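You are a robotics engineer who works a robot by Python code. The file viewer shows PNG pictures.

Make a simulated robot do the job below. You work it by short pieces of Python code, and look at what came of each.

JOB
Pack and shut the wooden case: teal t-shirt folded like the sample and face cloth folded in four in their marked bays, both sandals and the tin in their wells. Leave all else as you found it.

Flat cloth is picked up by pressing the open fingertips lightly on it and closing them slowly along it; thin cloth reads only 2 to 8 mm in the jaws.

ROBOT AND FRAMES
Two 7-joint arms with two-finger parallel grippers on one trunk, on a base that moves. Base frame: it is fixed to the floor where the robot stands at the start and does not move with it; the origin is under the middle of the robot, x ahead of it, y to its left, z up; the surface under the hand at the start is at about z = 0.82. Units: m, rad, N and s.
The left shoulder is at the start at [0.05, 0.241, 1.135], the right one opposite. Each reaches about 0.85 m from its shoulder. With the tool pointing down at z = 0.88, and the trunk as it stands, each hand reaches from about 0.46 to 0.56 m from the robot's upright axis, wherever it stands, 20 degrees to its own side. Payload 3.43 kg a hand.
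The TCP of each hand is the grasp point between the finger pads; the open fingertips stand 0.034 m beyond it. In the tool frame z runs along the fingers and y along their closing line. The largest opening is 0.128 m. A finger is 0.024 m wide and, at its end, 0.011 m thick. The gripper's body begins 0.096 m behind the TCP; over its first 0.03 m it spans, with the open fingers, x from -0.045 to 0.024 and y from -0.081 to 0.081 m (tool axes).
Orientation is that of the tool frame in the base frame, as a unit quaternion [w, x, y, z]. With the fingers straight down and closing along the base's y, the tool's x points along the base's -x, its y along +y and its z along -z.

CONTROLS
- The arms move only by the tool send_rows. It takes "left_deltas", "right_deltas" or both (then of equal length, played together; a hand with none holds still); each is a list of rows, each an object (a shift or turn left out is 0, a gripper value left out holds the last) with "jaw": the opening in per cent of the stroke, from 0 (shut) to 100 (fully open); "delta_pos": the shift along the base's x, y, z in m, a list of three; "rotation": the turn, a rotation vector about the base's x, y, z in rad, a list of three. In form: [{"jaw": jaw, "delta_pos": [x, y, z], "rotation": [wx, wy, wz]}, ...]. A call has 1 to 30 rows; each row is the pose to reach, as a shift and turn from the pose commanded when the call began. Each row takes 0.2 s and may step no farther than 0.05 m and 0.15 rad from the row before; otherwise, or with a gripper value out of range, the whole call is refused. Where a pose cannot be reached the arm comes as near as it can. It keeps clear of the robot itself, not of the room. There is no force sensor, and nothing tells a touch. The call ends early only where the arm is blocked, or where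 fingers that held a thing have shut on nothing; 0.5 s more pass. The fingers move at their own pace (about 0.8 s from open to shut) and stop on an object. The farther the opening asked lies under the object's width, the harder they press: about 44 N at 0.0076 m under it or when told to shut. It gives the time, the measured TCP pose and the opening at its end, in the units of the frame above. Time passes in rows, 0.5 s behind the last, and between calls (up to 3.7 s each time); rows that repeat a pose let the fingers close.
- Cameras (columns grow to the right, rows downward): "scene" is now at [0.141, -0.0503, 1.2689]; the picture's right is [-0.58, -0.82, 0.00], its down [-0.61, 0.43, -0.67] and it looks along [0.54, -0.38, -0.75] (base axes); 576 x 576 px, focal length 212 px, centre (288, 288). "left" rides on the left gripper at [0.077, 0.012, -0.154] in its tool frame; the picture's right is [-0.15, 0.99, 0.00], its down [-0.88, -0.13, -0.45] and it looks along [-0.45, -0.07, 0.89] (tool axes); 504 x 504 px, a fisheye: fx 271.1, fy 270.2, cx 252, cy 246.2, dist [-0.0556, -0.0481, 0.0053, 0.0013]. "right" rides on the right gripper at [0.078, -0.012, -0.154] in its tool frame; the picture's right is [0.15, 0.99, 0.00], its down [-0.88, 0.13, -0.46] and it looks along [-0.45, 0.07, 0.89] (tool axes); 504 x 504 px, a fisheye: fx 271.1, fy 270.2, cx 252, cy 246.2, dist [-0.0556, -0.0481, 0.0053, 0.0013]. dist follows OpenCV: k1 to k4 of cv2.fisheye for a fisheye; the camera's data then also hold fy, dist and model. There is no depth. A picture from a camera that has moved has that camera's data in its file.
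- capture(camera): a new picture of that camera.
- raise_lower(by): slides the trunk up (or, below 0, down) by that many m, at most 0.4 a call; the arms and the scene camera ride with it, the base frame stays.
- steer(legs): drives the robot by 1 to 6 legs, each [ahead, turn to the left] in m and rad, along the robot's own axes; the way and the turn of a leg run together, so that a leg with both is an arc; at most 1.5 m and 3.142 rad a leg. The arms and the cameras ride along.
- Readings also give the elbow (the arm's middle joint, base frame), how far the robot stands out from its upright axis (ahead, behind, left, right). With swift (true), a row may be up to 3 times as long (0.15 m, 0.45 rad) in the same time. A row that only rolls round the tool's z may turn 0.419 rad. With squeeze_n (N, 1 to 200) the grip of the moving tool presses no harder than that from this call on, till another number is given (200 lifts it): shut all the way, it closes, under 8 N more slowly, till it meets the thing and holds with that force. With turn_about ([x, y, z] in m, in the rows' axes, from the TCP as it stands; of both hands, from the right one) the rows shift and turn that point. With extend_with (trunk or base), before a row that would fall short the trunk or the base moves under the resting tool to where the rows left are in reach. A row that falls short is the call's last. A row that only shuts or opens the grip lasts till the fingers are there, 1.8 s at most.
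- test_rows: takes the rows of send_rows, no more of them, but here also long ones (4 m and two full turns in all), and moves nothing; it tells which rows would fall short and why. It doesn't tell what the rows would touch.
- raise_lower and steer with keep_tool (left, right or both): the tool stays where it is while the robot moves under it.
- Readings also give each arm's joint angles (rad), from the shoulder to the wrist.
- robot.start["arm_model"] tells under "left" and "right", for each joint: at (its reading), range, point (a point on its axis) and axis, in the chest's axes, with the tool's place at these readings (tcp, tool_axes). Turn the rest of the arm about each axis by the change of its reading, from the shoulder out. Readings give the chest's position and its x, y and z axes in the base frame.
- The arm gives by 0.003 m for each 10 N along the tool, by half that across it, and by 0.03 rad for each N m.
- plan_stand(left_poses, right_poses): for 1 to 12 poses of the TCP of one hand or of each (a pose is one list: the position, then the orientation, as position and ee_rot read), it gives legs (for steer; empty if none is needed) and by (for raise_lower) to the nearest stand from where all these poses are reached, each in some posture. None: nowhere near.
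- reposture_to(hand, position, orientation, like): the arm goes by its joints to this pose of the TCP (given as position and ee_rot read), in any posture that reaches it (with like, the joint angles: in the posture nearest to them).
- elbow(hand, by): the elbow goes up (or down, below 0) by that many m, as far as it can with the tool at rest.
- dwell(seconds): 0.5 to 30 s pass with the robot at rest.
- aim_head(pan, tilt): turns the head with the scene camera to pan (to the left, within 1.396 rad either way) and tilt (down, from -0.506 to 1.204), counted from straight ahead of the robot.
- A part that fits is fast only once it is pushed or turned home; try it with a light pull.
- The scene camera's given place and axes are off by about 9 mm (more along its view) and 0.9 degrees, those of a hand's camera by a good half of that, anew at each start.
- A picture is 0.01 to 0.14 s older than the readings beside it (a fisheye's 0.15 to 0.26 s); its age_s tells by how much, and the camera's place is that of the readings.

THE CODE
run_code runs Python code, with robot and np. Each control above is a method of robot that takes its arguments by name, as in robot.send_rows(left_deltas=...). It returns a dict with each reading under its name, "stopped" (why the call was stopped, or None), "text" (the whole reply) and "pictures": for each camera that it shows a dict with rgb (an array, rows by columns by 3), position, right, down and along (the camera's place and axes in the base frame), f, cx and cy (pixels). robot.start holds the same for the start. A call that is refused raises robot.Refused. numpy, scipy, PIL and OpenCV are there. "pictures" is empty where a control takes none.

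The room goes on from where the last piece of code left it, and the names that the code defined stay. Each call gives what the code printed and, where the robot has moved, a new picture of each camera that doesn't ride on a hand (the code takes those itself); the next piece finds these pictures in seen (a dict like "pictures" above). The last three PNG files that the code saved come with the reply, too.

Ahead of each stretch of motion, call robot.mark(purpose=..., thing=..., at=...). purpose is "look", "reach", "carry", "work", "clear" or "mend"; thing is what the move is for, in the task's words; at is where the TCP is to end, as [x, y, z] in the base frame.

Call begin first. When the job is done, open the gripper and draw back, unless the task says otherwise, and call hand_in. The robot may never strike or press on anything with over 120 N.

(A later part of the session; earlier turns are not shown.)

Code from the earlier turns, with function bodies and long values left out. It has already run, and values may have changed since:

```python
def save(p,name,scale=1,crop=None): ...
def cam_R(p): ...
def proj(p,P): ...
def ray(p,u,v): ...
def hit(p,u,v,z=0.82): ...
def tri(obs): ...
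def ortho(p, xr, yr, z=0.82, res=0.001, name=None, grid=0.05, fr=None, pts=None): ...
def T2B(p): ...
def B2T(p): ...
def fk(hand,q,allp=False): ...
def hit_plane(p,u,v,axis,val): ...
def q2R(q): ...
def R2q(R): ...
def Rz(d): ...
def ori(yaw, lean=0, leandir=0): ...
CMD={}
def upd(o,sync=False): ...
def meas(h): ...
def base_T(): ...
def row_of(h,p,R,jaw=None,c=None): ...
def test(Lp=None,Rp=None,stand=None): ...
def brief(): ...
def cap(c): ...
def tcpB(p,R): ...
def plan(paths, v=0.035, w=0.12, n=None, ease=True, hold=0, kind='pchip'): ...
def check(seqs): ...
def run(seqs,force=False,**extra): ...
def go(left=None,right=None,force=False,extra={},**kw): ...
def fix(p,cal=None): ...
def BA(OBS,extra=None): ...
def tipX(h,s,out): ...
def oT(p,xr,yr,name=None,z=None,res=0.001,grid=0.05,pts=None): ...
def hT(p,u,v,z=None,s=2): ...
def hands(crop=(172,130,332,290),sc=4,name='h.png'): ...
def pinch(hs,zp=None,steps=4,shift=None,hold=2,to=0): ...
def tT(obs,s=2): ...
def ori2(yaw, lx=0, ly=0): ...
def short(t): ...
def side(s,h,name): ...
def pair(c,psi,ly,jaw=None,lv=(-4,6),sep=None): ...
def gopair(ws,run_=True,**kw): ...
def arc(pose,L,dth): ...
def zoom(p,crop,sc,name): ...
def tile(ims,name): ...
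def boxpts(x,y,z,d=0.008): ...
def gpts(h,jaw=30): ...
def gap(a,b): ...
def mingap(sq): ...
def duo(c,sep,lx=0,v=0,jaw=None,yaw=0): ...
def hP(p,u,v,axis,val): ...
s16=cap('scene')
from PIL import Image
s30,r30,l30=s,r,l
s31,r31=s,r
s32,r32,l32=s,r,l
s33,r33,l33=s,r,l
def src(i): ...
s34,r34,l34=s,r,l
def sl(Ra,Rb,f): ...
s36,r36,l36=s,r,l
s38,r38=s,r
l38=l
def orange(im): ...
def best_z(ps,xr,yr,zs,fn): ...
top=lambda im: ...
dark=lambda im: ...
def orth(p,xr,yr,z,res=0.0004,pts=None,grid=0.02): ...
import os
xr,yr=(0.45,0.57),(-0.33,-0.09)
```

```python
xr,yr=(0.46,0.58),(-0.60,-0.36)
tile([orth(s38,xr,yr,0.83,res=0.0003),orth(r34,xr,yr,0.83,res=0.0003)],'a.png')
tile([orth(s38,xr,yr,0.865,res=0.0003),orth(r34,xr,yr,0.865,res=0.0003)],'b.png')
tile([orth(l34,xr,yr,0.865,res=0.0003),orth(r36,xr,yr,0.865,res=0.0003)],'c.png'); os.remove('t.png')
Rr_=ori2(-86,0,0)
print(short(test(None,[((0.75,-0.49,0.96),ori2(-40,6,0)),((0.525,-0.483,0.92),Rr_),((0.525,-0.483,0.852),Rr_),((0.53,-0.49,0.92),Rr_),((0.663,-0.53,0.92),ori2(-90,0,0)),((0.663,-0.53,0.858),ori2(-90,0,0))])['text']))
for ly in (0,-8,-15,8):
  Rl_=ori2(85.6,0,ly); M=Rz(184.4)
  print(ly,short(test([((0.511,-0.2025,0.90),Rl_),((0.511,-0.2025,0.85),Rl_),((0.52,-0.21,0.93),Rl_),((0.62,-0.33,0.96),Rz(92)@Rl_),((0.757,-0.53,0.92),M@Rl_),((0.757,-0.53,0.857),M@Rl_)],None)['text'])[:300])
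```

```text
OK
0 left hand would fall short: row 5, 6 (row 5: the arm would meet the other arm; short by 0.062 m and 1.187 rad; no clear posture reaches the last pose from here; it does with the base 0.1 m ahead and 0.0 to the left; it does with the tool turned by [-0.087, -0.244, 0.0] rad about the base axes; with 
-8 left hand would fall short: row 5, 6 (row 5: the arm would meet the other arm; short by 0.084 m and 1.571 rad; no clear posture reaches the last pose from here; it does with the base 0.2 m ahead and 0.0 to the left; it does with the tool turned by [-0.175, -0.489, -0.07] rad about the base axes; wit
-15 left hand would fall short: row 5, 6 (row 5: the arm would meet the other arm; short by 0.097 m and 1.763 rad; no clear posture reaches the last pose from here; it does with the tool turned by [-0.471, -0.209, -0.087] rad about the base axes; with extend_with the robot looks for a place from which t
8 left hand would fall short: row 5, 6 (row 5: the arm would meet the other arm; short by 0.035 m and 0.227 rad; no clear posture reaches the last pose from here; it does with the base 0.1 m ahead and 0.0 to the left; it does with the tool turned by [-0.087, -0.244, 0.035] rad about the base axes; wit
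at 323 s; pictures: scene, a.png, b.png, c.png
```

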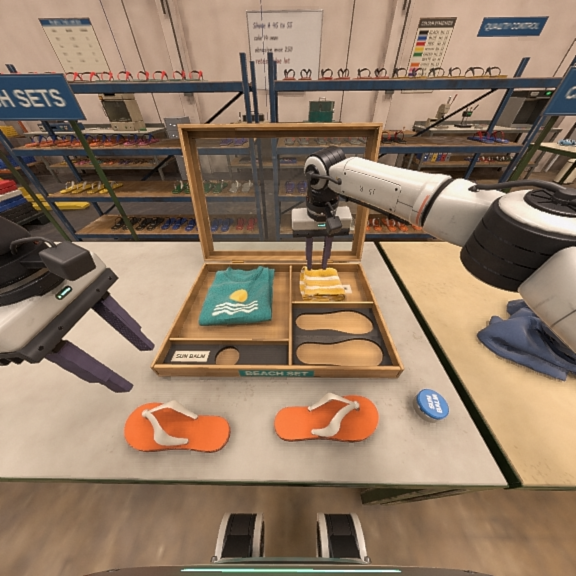

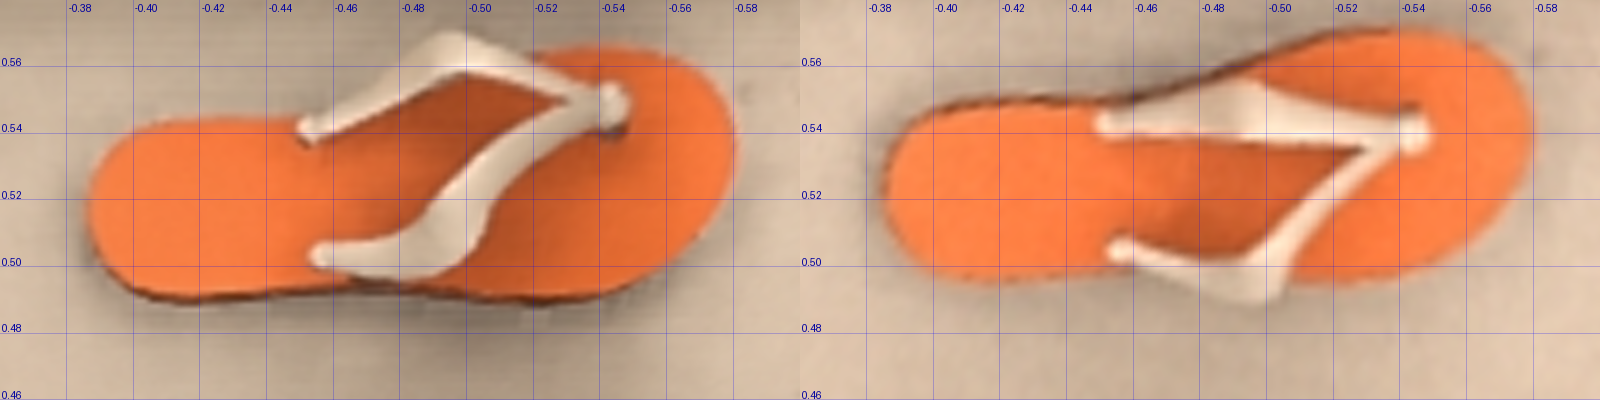

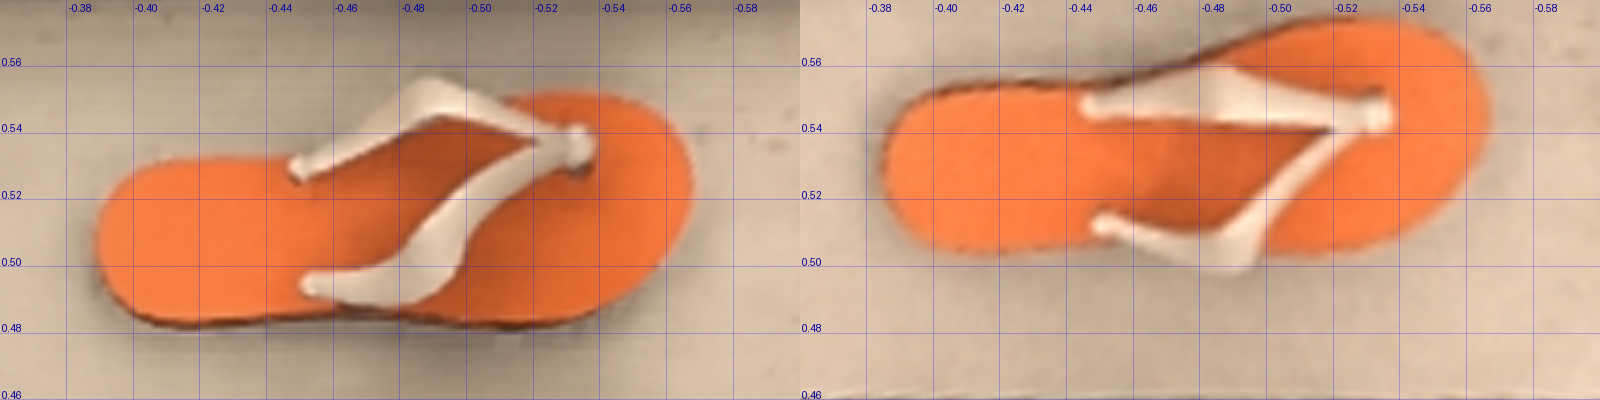

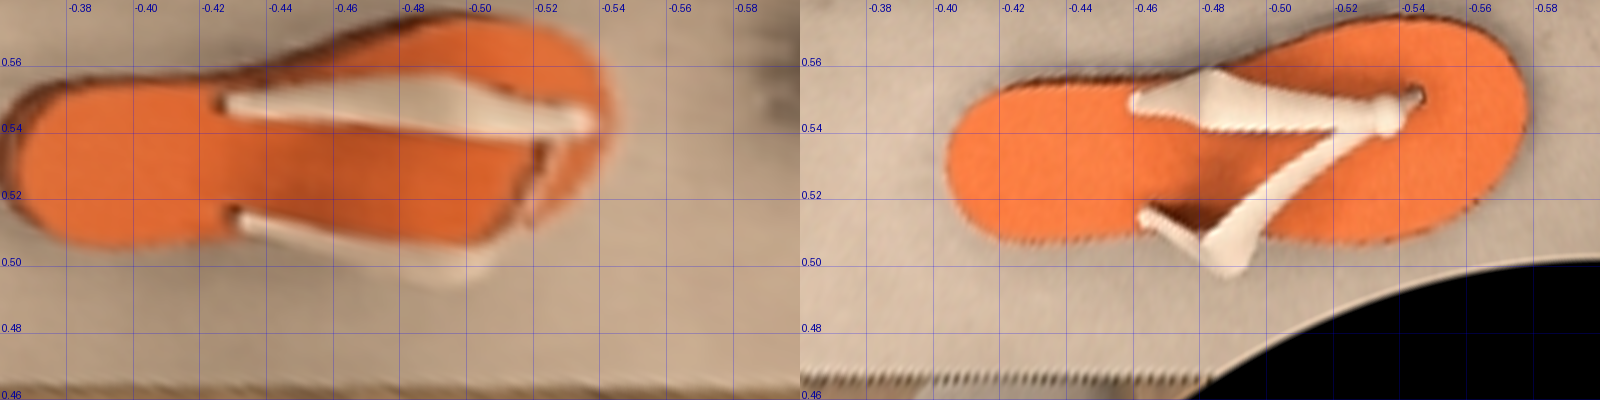

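```python
Rr_=ori2(-86,0,0); g2=np.array([0.528,-0.488,0.852])
robot.mark(purpose="reach", thing="sandal", at=list(map(float,tcpB(g2,Rr_))))
o=go(right=[((0.78,-0.49,0.95),ori2(-25,7,0),38),((0.60,-0.49,0.945),ori2(-70,2,0),58),((0.528,-0.488,0.893),Rr_,66)],v=[0.04,0.04,0.03],w=0.14,kind='cubic'); brief()
r=cap('right'); r40=r
save(r,'r.png',2)
xr,yr=(0.46,0.60),(-0.60,-0.36)
tile([orth(r,xr,yr,0.83,res=0.0003),orth(r,xr,yr,0.865,res=0.0003)],'a.png'); os.remove('t.png')
```

```text
t 326.5 base [ 0.231 -0.418  0.39 ] chest z 1.135 out [0.4, 0.28, 0.59, 0.43] stopped None
left tip [ 0.5597 -0.1703  0.9599] err [-0.3 -0.3 -0.1] dir [-0.   -0.14 -0.99] w 0.0567 q [1.894, 1.236, -1.578, 2.253, -1.225, 1.611, -0.534] elb [0.39 0.11 1.17]
right tip [ 0.5274 -0.4882  0.8928] err [-0.6 -0.2 -0.2] dir [-0.  0. -1.] w 0.0835 q [1.784, 0.497, -1.665, 2.25, -1.417, 1.457, 0.101] elb [ 0.56 -0.79  1.19]
at 326 s; pictures: scene, r.png, a.png
```

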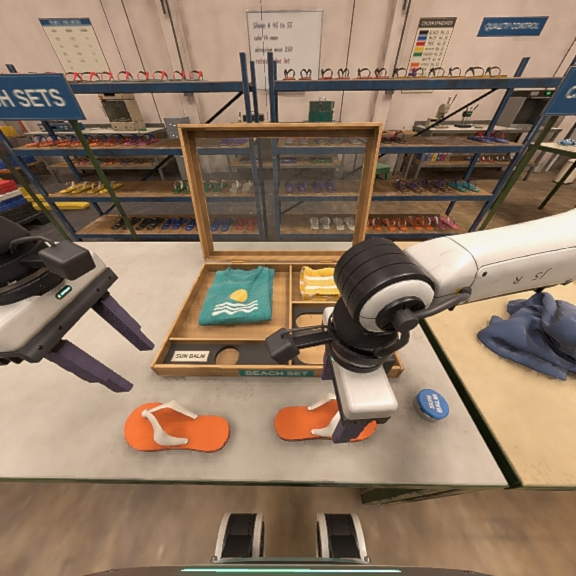

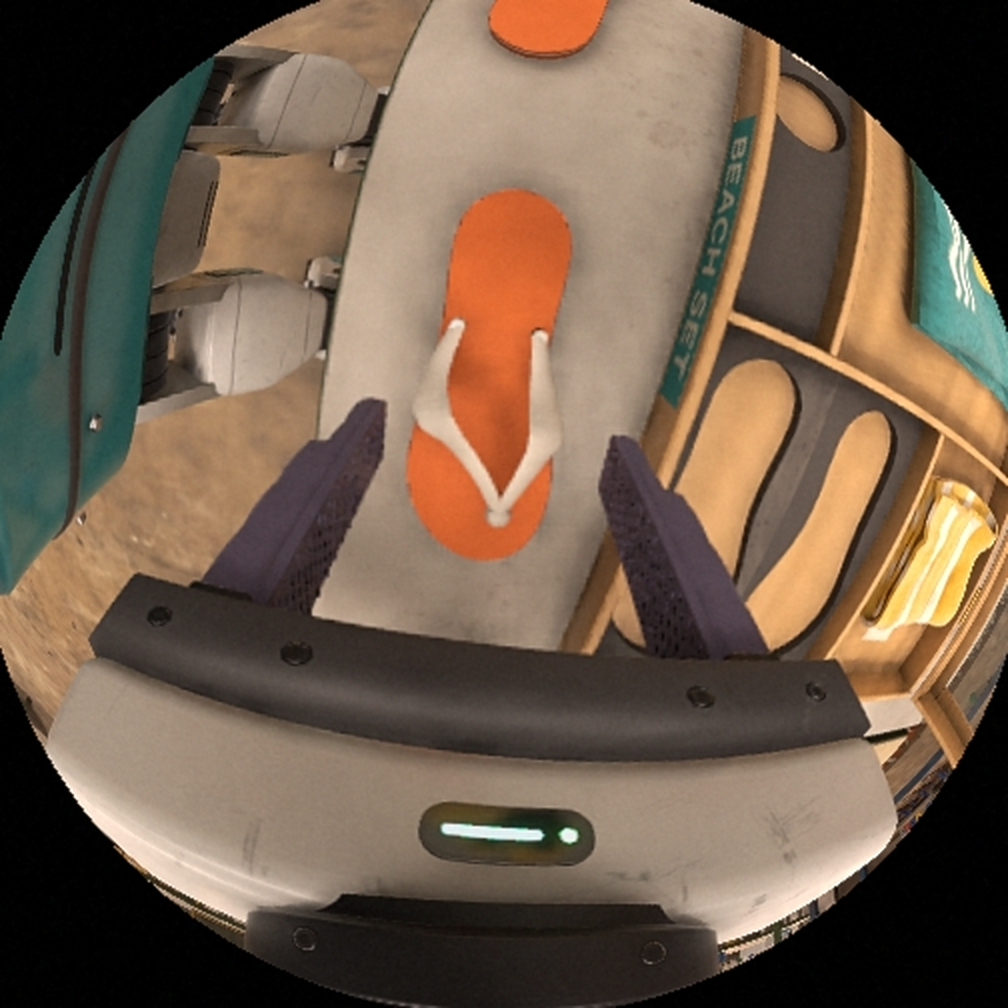

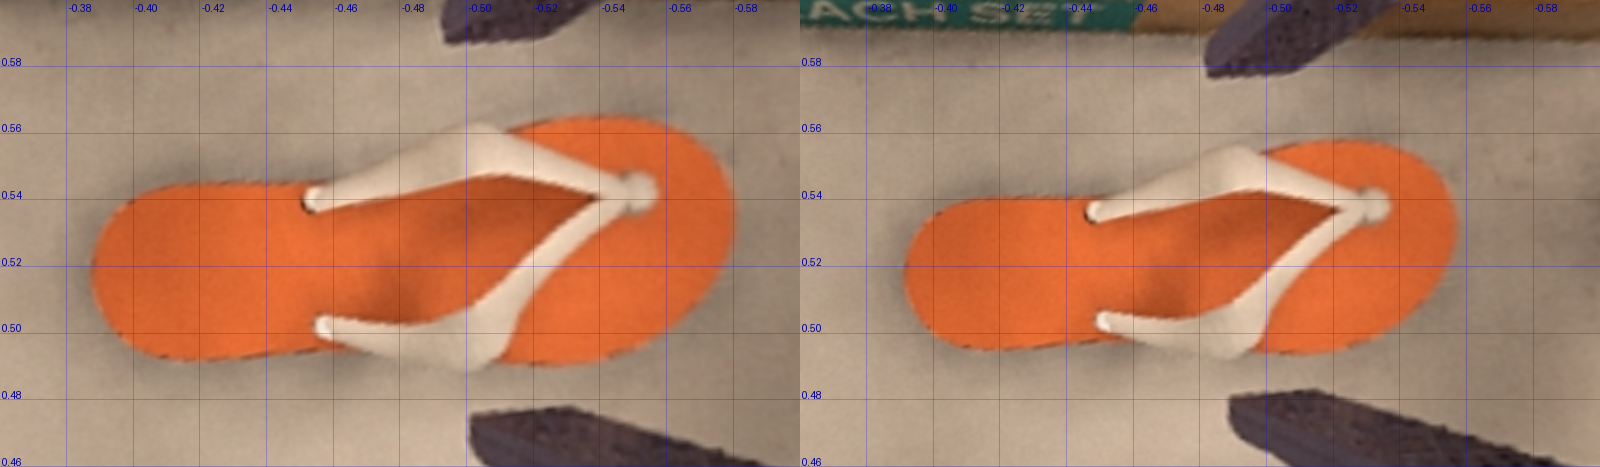

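```python
g2=np.array([0.5247,-0.4895,0.851])
robot.mark(purpose="reach", thing="sandal", at=list(map(float,tcpB(g2,Rr_))))
o=go(right=[(g2+[0,0,0.018],Rr_,62),(g2,Rr_,58)],v=0.016,extra={'squeeze_n':15})
r41=cap('right')
o=run({'right':[(g2,Rr_,30)]},force=True,squeeze_n=15); brief()
r42=cap('right'); s=cap('scene')
tile([zoom(r41,(170,90,330,320),4,None),zoom(r42,(170,90,330,320),4,None)],'h.png')
```

```text
t 330.0 base [ 0.231 -0.418  0.39 ] chest z 1.1359 out [0.4, 0.28, 0.59, 0.43] stopped None
left tip [ 0.5597 -0.1701  0.9598] err [-0.3 -0.1 -0.2] dir [-0.   -0.14 -0.99] w 0.0567 q [1.892, 1.237, -1.578, 2.253, -1.227, 1.609, -0.534] elb [0.39 0.11 1.17]
right tip [ 0.5246 -0.4894  0.8507] err [-0.1  0.1 -0.3] dir [-0. -0. -1.] w 0.0528 q [1.716, 0.483, -1.763, 2.264, -1.548, 1.395, 0.131] elb [ 0.57 -0.78  1.17]
at 330 s; pictures: scene, h.png
```

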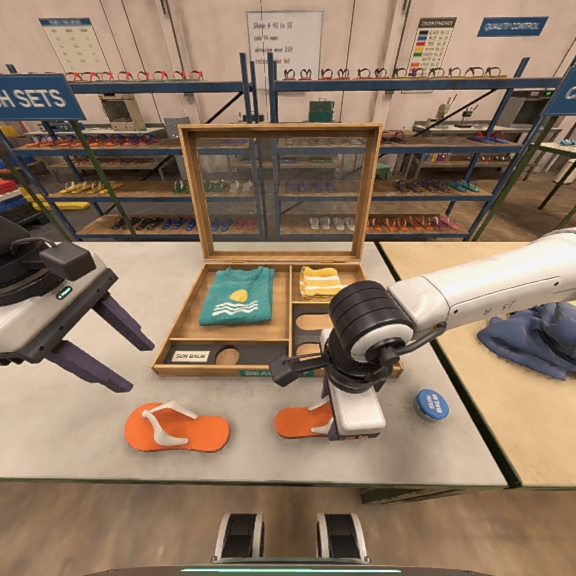

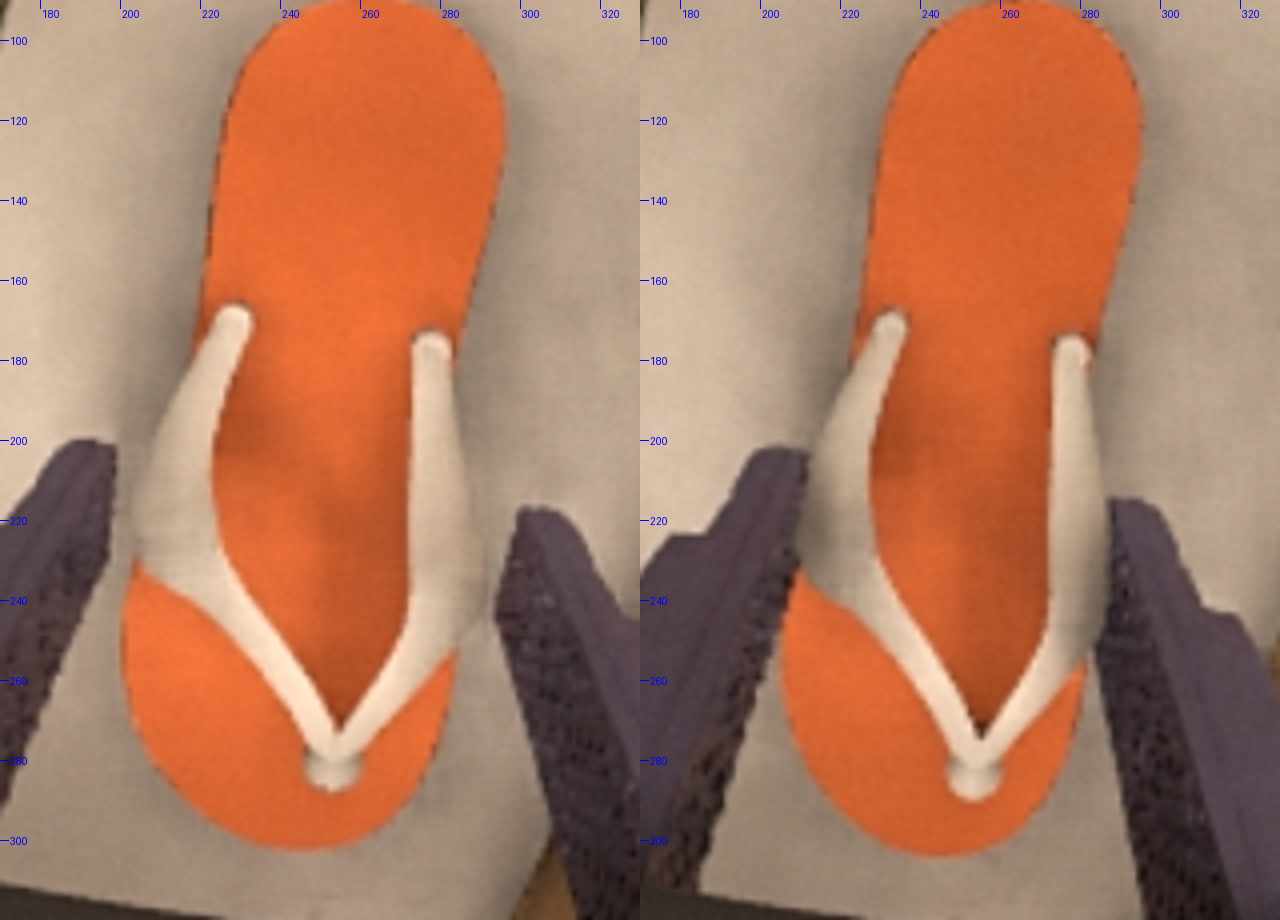

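```python
Rw=ori2(-90.5,0,0); w2=np.array([0.6628,-0.536,0.858])
robot.mark(purpose="carry", thing="sandal", at=list(map(float,tcpB(w2,Rw))))
o=go(right=[((0.530,-0.491,0.895),Rr_,30),((0.59,-0.512,0.925),ori2(-88),30),((0.655,-0.533,0.912),Rw,30),(w2+[0,0,0.017],Rw,30)],v=[0.02,0.028,0.028,0.016]); brief()
r=cap('right'); r43=r; s=cap('scene')
tile([zoom(r42,(170,70,330,320),4,None),zoom(r,(170,70,330,320),4,None)],'h.png')
xr,yr=(0.60,0.72),(-0.65,-0.41)
tile([orth(r,xr,yr,0.836,res=0.0003),orth(r,xr,yr,0.854,res=0.0003)],'a.png'); os.remove('t.png')
```

```text
t 332.8 base [ 0.231 -0.418  0.39 ] chest z 1.135 out [0.5, 0.28, 0.59, 0.46] stopped None
left tip [ 0.5598 -0.1702  0.9598] err [-0.2 -0.2 -0.2] dir [-0.   -0.14 -0.99] w 0.0567 q [1.894, 1.236, -1.578, 2.253, -1.225, 1.611, -0.534] elb [0.39 0.11 1.17]
right tip [ 0.6627 -0.536   0.8749] err [-0.1 -0.  -0.1] dir [-0. -0. -1.] w 0.0456 q [1.717, 0.593, -1.717, 1.85, -1.471, 1.477, -0.311] elb [ 0.55 -0.81  1.17]
at 333 s; pictures: scene, h.png, a.png
```

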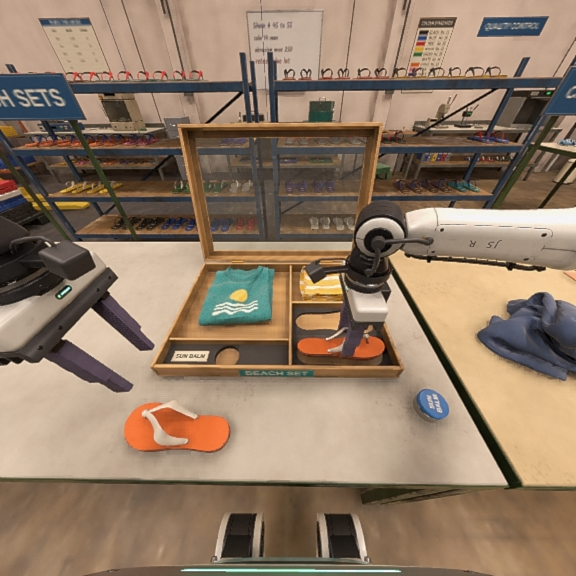

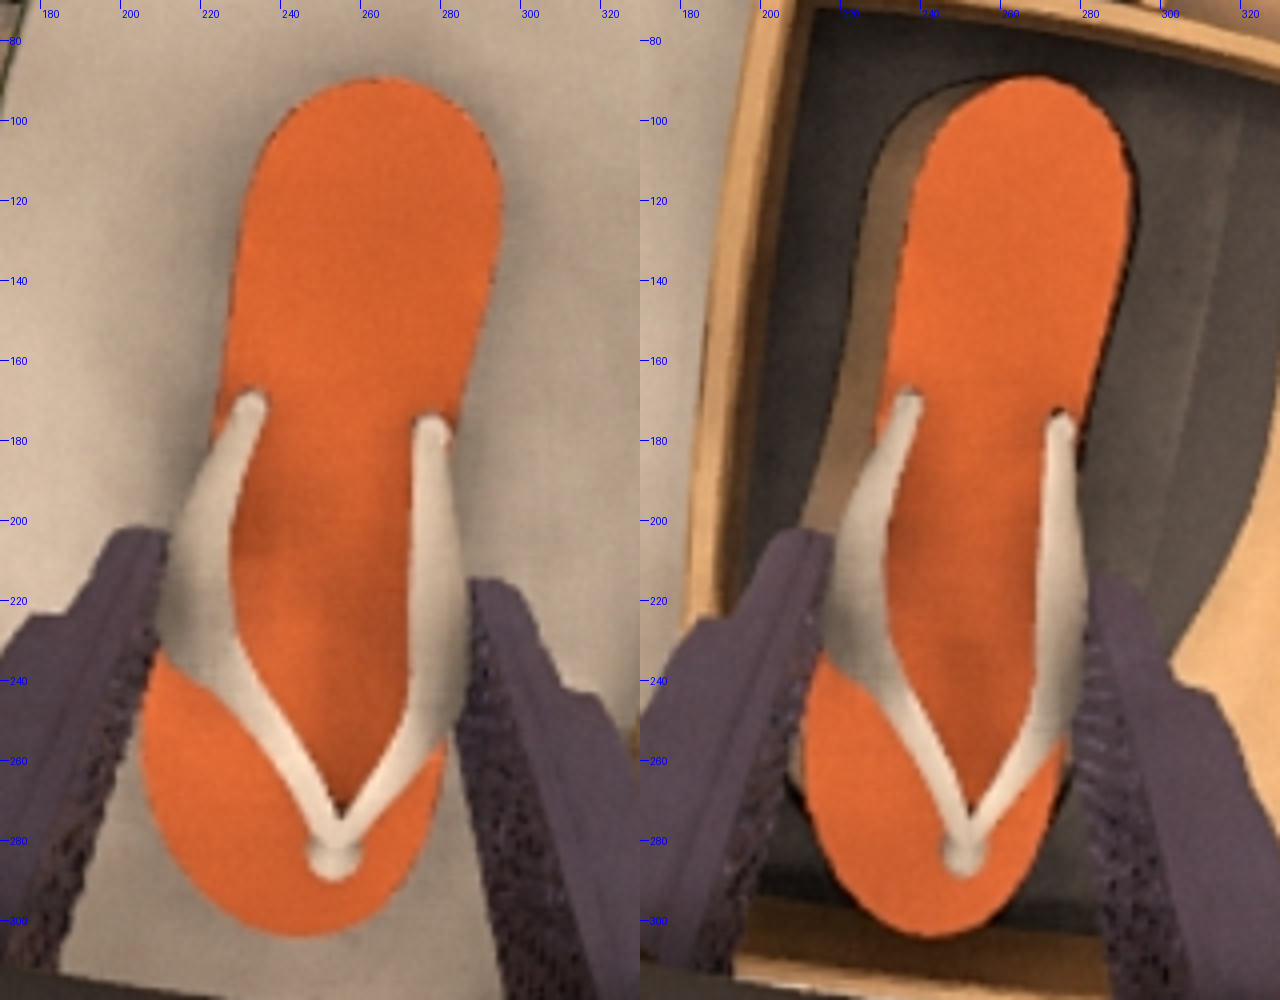

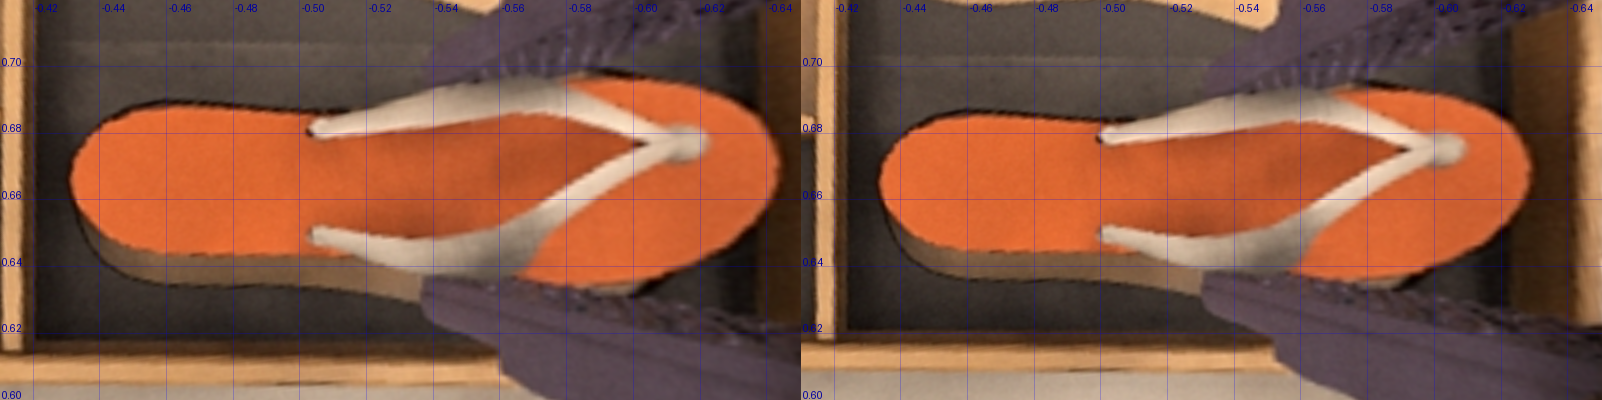

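```python
w2=np.array([0.660,-0.5358,0.8582])
robot.mark(purpose="carry", thing="sandal", at=list(map(float,tcpB(w2,Rw))))
o=go(right=[(w2+[0,0,0.008],Rw,33),(w2,Rw,36)],v=0.006); brief()
ra=cap('right')
robot.mark(purpose="clear", thing="sandal", at=list(map(float,tcpB(w2+[0,0,0.045],Rw))))
sq=[(w2,Rw,44),(w2+[0,0,0.001],Rw,53),(w2+[0,0,0.006],Rw,55),(w2+[0,0,0.02],Rw,58),(w2+[-0.003,-0.003,0.038],Rw,58),(w2+[-0.008,-0.008,0.048],Rw,58)]
o=run({'right':sq}); brief()
r=cap('right'); r44=r; s=cap('scene')
tile([zoom(ra,(170,70,330,320),4,None),zoom(r,(170,70,330,320),4,None)],'h.png')
xr,yr=(0.60,0.72),(-0.65,-0.41)
tile([orth(r,xr,yr,0.837,res=0.0003),orth(s,xr,yr,0.837,res=0.0003)],'a.png'); os.remove('t.png')
```

```text
t 335.0 base [ 0.231 -0.418  0.39 ] chest z 1.135 out [0.49, 0.28, 0.59, 0.46] stopped None
left tip [ 0.5597 -0.1701  0.9598] err [-0.3 -0.1 -0.2] dir [-0.   -0.14 -0.99] w 0.0567 q [1.894, 1.236, -1.578, 2.253, -1.225, 1.611, -0.534] elb [0.39 0.11 1.17]
right tip [ 0.6606 -0.5354  0.8581] err [ 0.6  0.4 -0.1] dir [ 0. -0. -1.] w 0.0517 q [1.688, 0.593, -1.735, 1.859, -1.506, 1.449, -0.3] elb [ 0.55 -0.81  1.16]
t 336.8 base [ 0.231 -0.418  0.39 ] chest z 1.1351 out [0.49, 0.28, 0.59, 0.47] stopped None
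left tip [ 0.5597 -0.1702  0.9598] err [-0.3 -0.2 -0.2] dir [-0.   -0.14 -0.99] w 0.0567 q [1.894, 1.236, -1.578, 2.253, -1.225, 1.611, -0.534] elb [0.39 0.11 1.17]
right tip [ 0.652  -0.5438  0.9063] err [-0.   0.   0.1] dir [-0.  0. -1.] w 0.074 q [1.784, 0.632, -1.693, 1.895, -1.407, 1.518, -0.305] elb [ 0.54 -0.82  1.19]
at 337 s; pictures: scene, h.png, a.png
```

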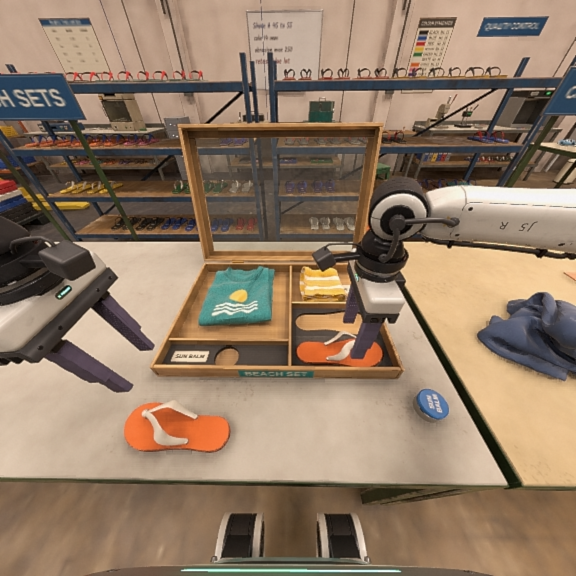

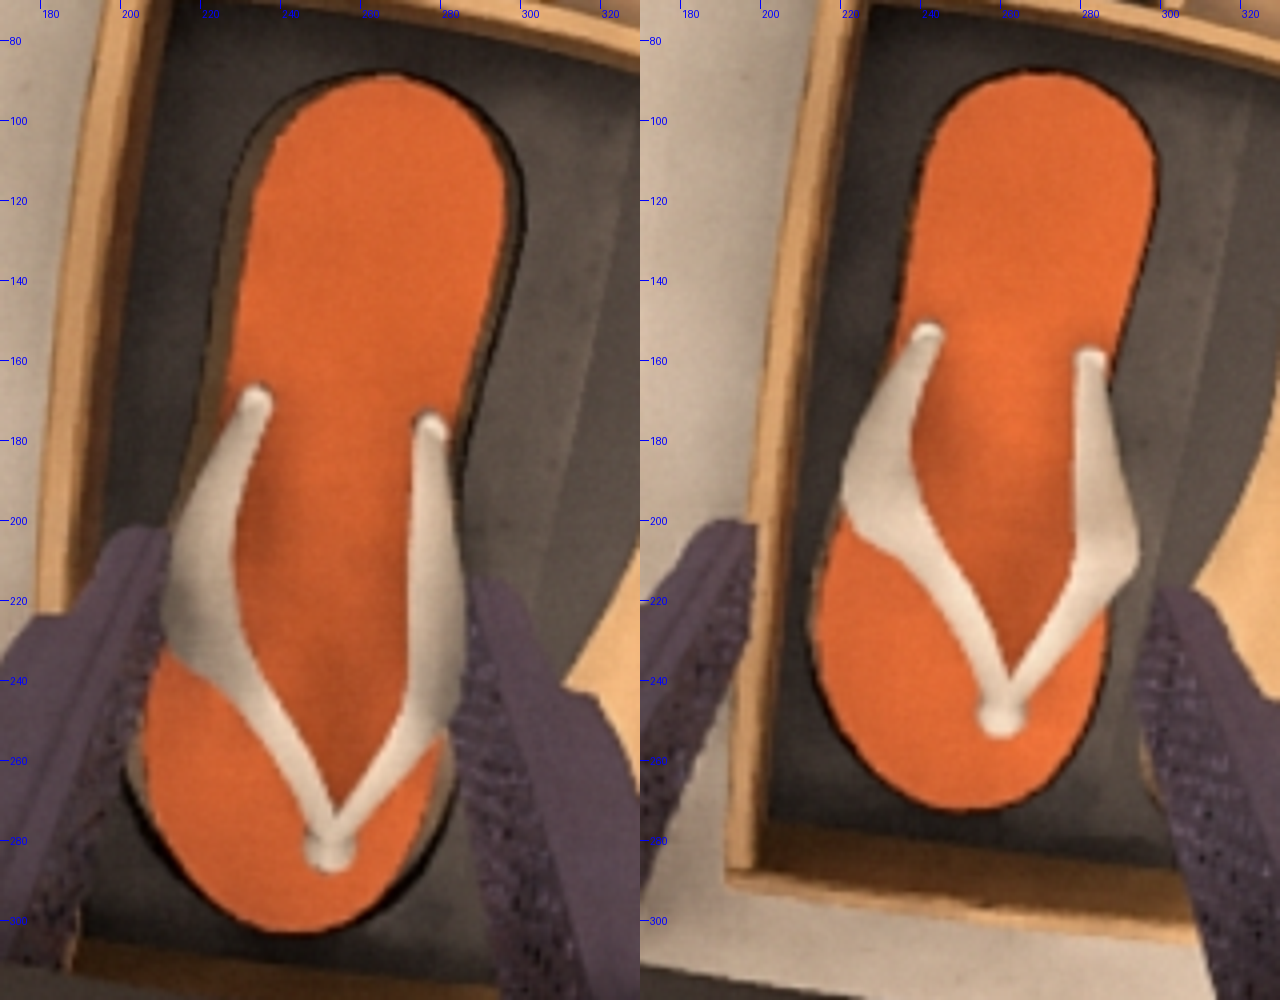

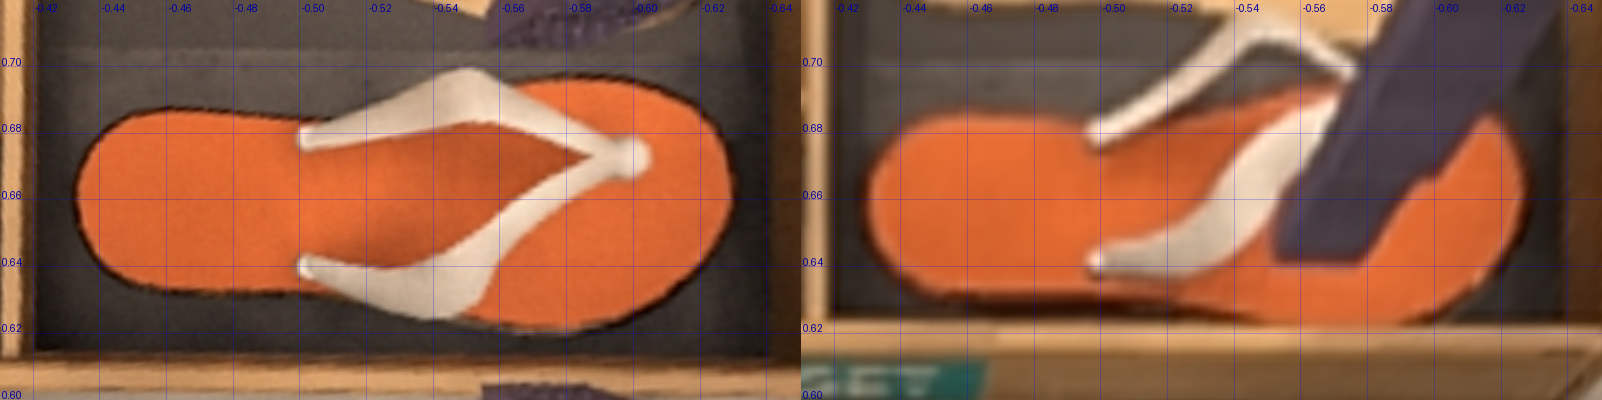

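```python
s44=s
xr,yr=(0.50,0.59),(-0.72,-0.62)
tile([orth(p,xr,yr,z,res=0.0003) for z in (0.85,0.86) for p in (s38,r34)],'a.png')
tile([orth(p,xr,yr,z,res=0.0003) for z in (0.85,0.86) for p in (r36,l34)],'b.png')
xr,yr=(0.60,0.70),(-0.32,-0.22)
tile([orth(p,xr,yr,0.836,res=0.0003) for p in (l33,l38,r34,s38)],'c.png'); os.remove('t.png')
save_cmd=dict(CMD)
for yaw,lx,ly in [(0,0,0),(-180,0,0),(-15,0,0),(-165,0,0)]:
    Rt=ori2(yaw,lx,ly)
    print(yaw,short(test([((0.52,-0.0,1.0),ori2(90))]*5,[((0.545,-0.66,0.90),Rt),((0.545,-0.66,0.836),Rt),((0.58,-0.6,0.93),Rt),((0.645,-0.268,0.92),Rt),((0.645,-0.268,0.843),Rt)])['text'])[:300])
for ly in (0,8):
  Rl_=ori2(85.6,0,ly); M=Rz(184.4)
  print(ly,short(test([((0.511,-0.2025,0.90),Rl_),((0.511,-0.2025,0.85),Rl_),((0.52,-0.21,0.93),Rl_),((0.62,-0.33,0.96),Rz(92)@Rl_),((0.757,-0.536,0.92),M@Rl_),((0.757,-0.536,0.857),M@Rl_)],[((0.545,-0.66,0.90),ori2(0))]*6)['text'])[:300])
```

```text
0 OK
-180 OK
-15 OK
-165 OK
0 left hand would fall short: row 5, 6 (row 5: joint 7 at its end (1 is at the shoulder); short by 0.036 m and 0.646 rad; no clear posture reaches the last pose from here; it does with the base 0.2 m ahead and 0.0 to the left and the trunk moved by -0.3; it does with the tool turned by [-0.244, 0.087,
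8 OK
at 337 s; pictures: scene, a.png, b.png, c.png
```

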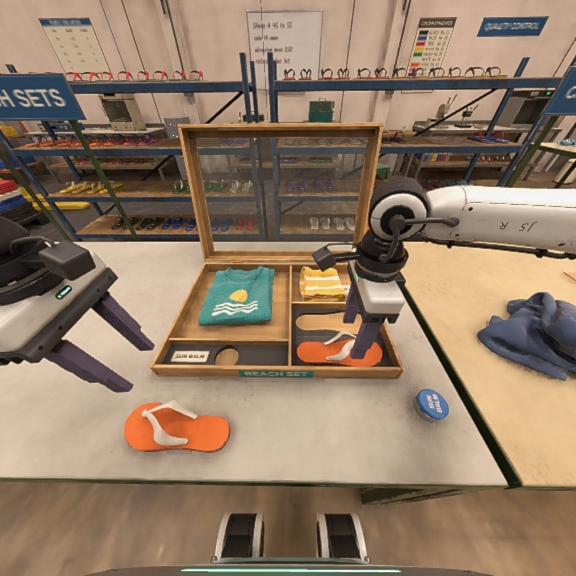

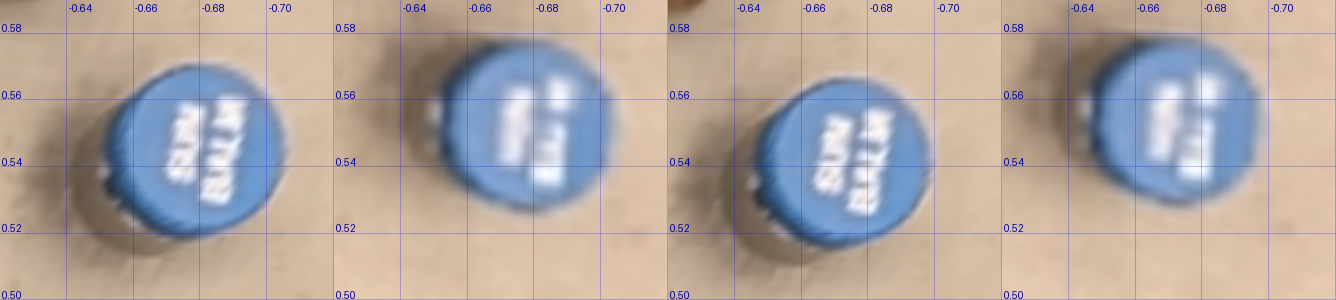

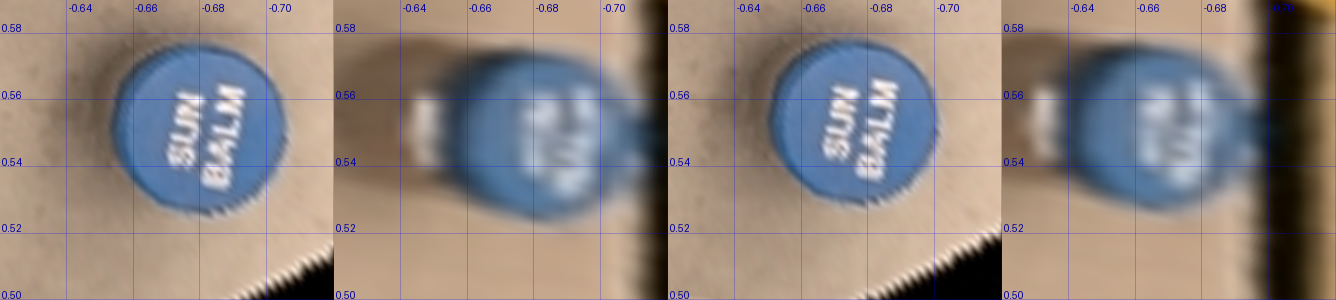

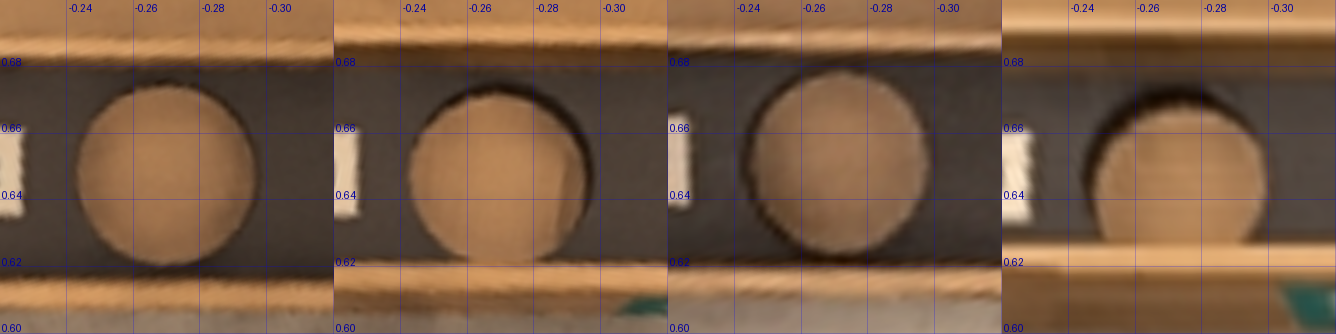

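```python
Rl_=Rz(-4.4)@ori2(90,0,12); Rt=ori2(-100)
ap=np.array([0.511,-0.2025,0.864]); g1=ap+Rl_[:,2]*0.0135
pre=g1-Rl_[:,2]*0.042
M=Rz(184.4)
print(short(test([(pre,Rl_),(g1,Rl_),((0.52,-0.21,0.93),Rl_),((0.62,-0.33,0.96),Rz(92)@Rl_),((0.757,-0.539,0.92),M@Rl_),((0.757,-0.539,0.857),M@Rl_)],[((0.549,-0.679,0.885),Rt)]*6)['text'])[:300])
robot.mark(purpose="reach", thing="sandal", at=list(map(float,tcpB(g1,Rl_))))
o=go(left=[((0.52,-0.205,0.925),Rz(-3)@ori2(90,0,7),62),(pre,Rl_,66)],right=[((0.58,-0.64,0.912),ori2(-97),58),((0.549,-0.679,0.885),Rt,58)],v=0.03,kind='cubic'); brief()
l=cap('left'); r=cap('right'); l45,r45=l,r
xr,yr=(0.45,0.57),(-0.33,-0.09)
tile([orth(l,xr,yr,0.83,res=0.0003),orth(l,xr,yr,0.865,res=0.0003)],'a.png')
xr,yr=(0.50,0.60),(-0.73,-0.63)
tile([orth(r,xr,yr,z,res=0.0002) for z in (0.848,0.852,0.856)],'b.png'); os.remove('t.png')
tile([zoom(l,(150,70,350,320),3,None),zoom(r,(150,100,350,350),3,None)],'h.png')
```

```text
left hand would fall short: row 5, 6 (row 5: joint 7 at its end (1 is at the shoulder); short by 0.029 m and 0.559 rad; another posture of the arm reaches the last pose; with extend_with the robot looks for a place from which the rows are in reach)
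t 338.9 base [ 0.231 -0.418  0.39 ] chest z 1.1349 out [0.38, 0.28, 0.51, 0.59] stopped None
left tip [ 0.5102 -0.2084  0.8915] err [-0.3  0.  -0.4] dir [ 0.01  0.2  -0.98] w 0.0848 q [1.838, 0.801, -1.747, 2.449, -1.442, 1.646, -0.031] elb [0.5  0.04 1.19]
right tip [ 0.5489 -0.6787  0.8849] err [-0.1  0.3 -0.1] dir [-0. -0. -1.] w 0.074 q [1.78, 1.229, -1.717, 2.365, -1.485, 1.559, -0.262] elb [ 0.41 -0.94  1.16]
at 339 s; pictures: scene, a.png, b.png, h.png
```

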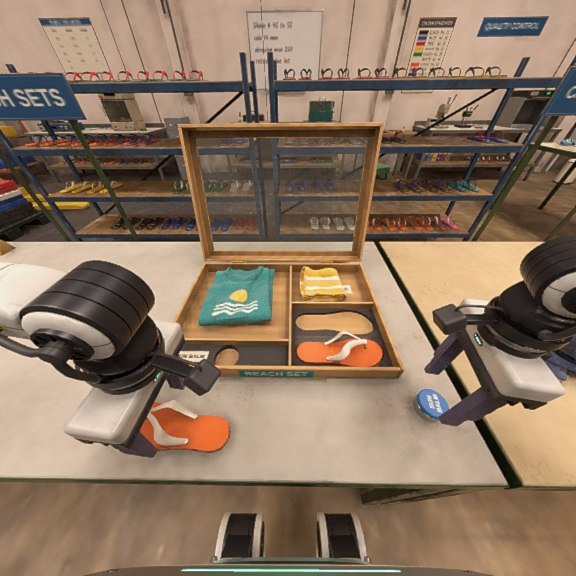

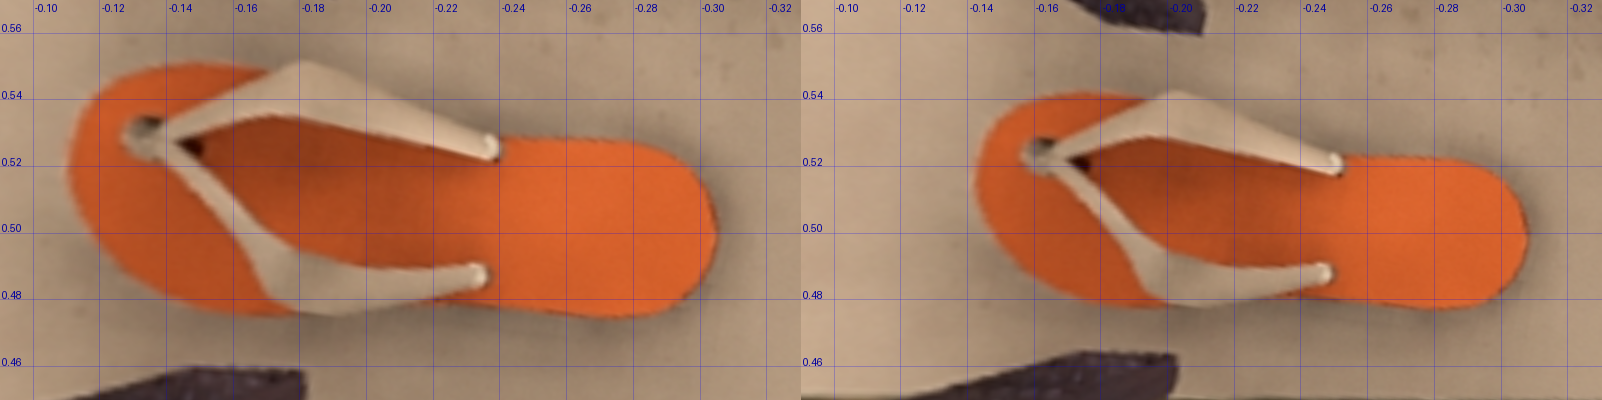

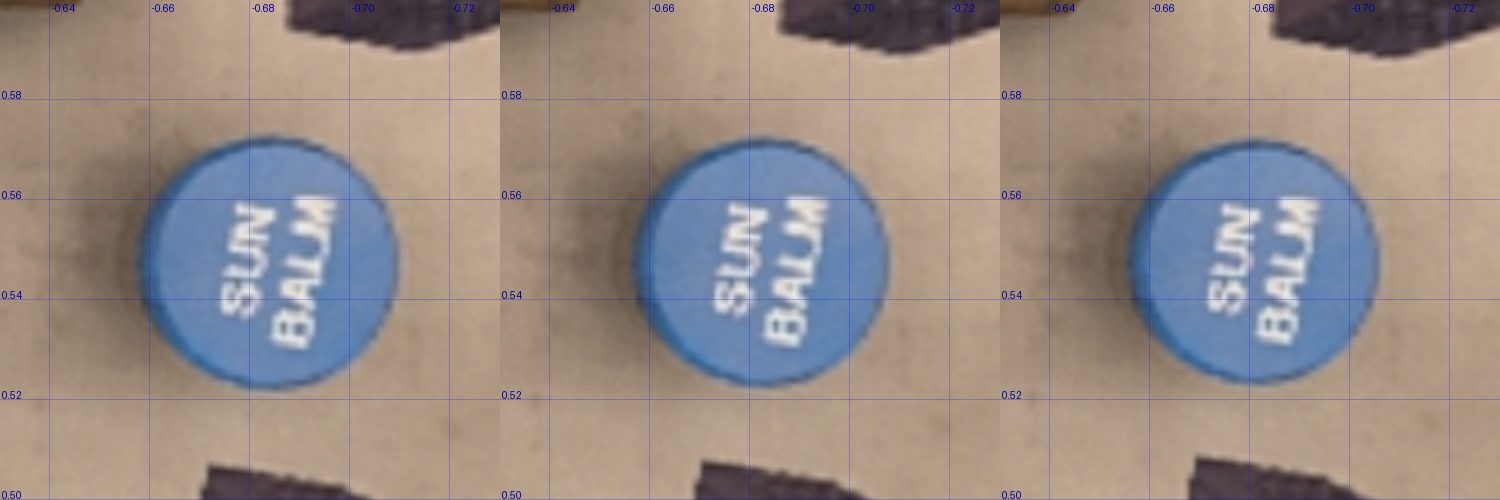

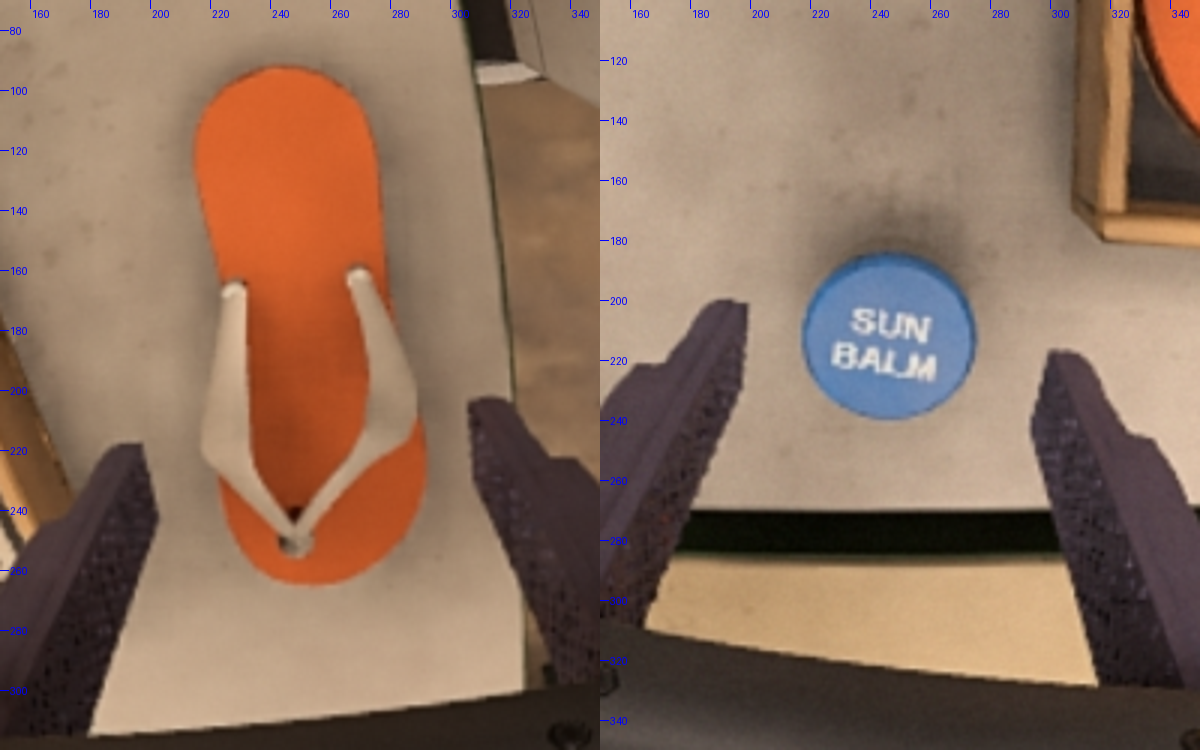

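```python
am=robot.start['arm_model']['left']
try: print([j['range'] for j in am['joints']])
except Exception as e: print(am)
def testseq(seqL):
    # long path test: subsample to <=30 rows
    n=len(seqL); idx=np.unique(np.round(np.linspace(0,n-1,min(n,30))).astype(int))
    return short(test([seqL[i] for i in idx],None)['text'])[:260]
for ly in (-8,0,6,12,20):
  for tot in (184.4,176):
    R1=Rz(-4.4-(184.4-tot))@ori2(90,0,ly); g=ap+R1[:,2]*0.0135; M=Rz(184.4)
    P=[(g,R1,50),((0.515,-0.205,0.90),R1,50),((0.60,-0.29,0.945),Rz(70)@R1,50),((0.70,-0.43,0.945),Rz(140)@R1,50),((0.757,-0.539,0.91),M@R1,50),((0.757,-0.539,0.857),M@R1,50)]
    print(ly,tot,testseq(plan({'left':P},v=0.035,w=0.14)['left']))
```

```text
{'at': [1.89438, 0.04224, -1.4577, 1.55788, -1.24739, 1.69541, -1.58616], 'range': [[-1.15192, 2.96706], [-0.40143, 2.56563], [-2.56563, 2.56563], [0.03491, 2.51327], [-2.86234, 2.86234], [-2.00713, 2.00713], [-3.00197, 3.00197]], 'point': [[0.05, 0.1768, 0.0], [0.05, 0.2412, 0.0], [0.1381, 0.2451, 0.0295], [0.3437, 0.2344, 0.1009], [0.3642, 0.1402, 0.1192], [0.3675, -0.0621, 0.1445], [0.3676, -0.0622, 0.0895]], 'axis': [[0.0, -1.0, 0.0], [-0.318, 0.0, 0.9481], [-0.9473, -0.0422, -0.3177], [0.3205, -0.1127, -0.9405], [-0.0162, 0.9921, -0.1244], [0.9999, 0.0164, 0.0009], [-0.0009, 0.0002, 1.0]], 'slides': [False, False, False, False, False, False, False], 'tcp': [0.3677, -0.0622, -0.0915], 'tool_axes': [[-1.0, -0.0012, -0.0009], [-0.0012, 1.0, -0.0002], [0.0009, -0.0002, -1.0]]}
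-8 184.4 left hand would fall short: row 26, 27, 28, 29, 30 (row 26: the arm would meet the robot's body; short by 0.025 m and 0.14 rad; no clear posture reaches the last pose from here; it does with the base 0.2 m ahead and 0.0 to the left and the trunk moved by -0.15
-8 176 left hand would fall short: row 26, 27, 28, 29, 30 (row 26: the arm would meet the robot's body; short by 0.023 m and 0.122 rad; no clear posture reaches the last pose from here; it does with the tool turned by [-0.244, -0.07, -0.017] rad about the base axes; 
0 184.4 left hand would fall short: row 26, 27, 28, 29 (row 26: the arm would meet the robot's body; short by 0.019 m and 0.14 rad; no clear posture reaches the last pose from here; it does with the base 0.1 m ahead and 0.0 to the left; it does with the tool turned by
0 176 left hand would fall short: row 26, 27, 28, 29, 30 (row 26: the arm would meet the robot's body; short by 0.003 m and 0.017 rad; no clear posture reaches the last pose from here; it does with the base 0.1 m ahead and 0.0 to the left; it does with the tool turn
6 184.4 left hand would fall short: row 27 (row 27: the arm would meet the robot's body; short by 0.014 m and 6.004 rad; another posture of the arm reaches the last pose; with extend_with the robot looks for a place from which the rows are in reach)
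6 176 OK
12 184.4 left hand would fall short: row 27 (row 27: the arm would meet the robot's body; short by 0.013 m and 5.62 rad; another posture of the arm reaches the last pose; with extend_with the robot looks for a place from which the rows are in reach)
12 176 OK
20 184.4 left hand would fall short: row 27 (row 27: the arm would meet the robot's body; short by 0.013 m and 5.411 rad; another posture of the arm reaches the last pose; with extend_with the robot looks for a place from which the rows are in reach)
20 176 OK
at 339 s; pictures: scene
```

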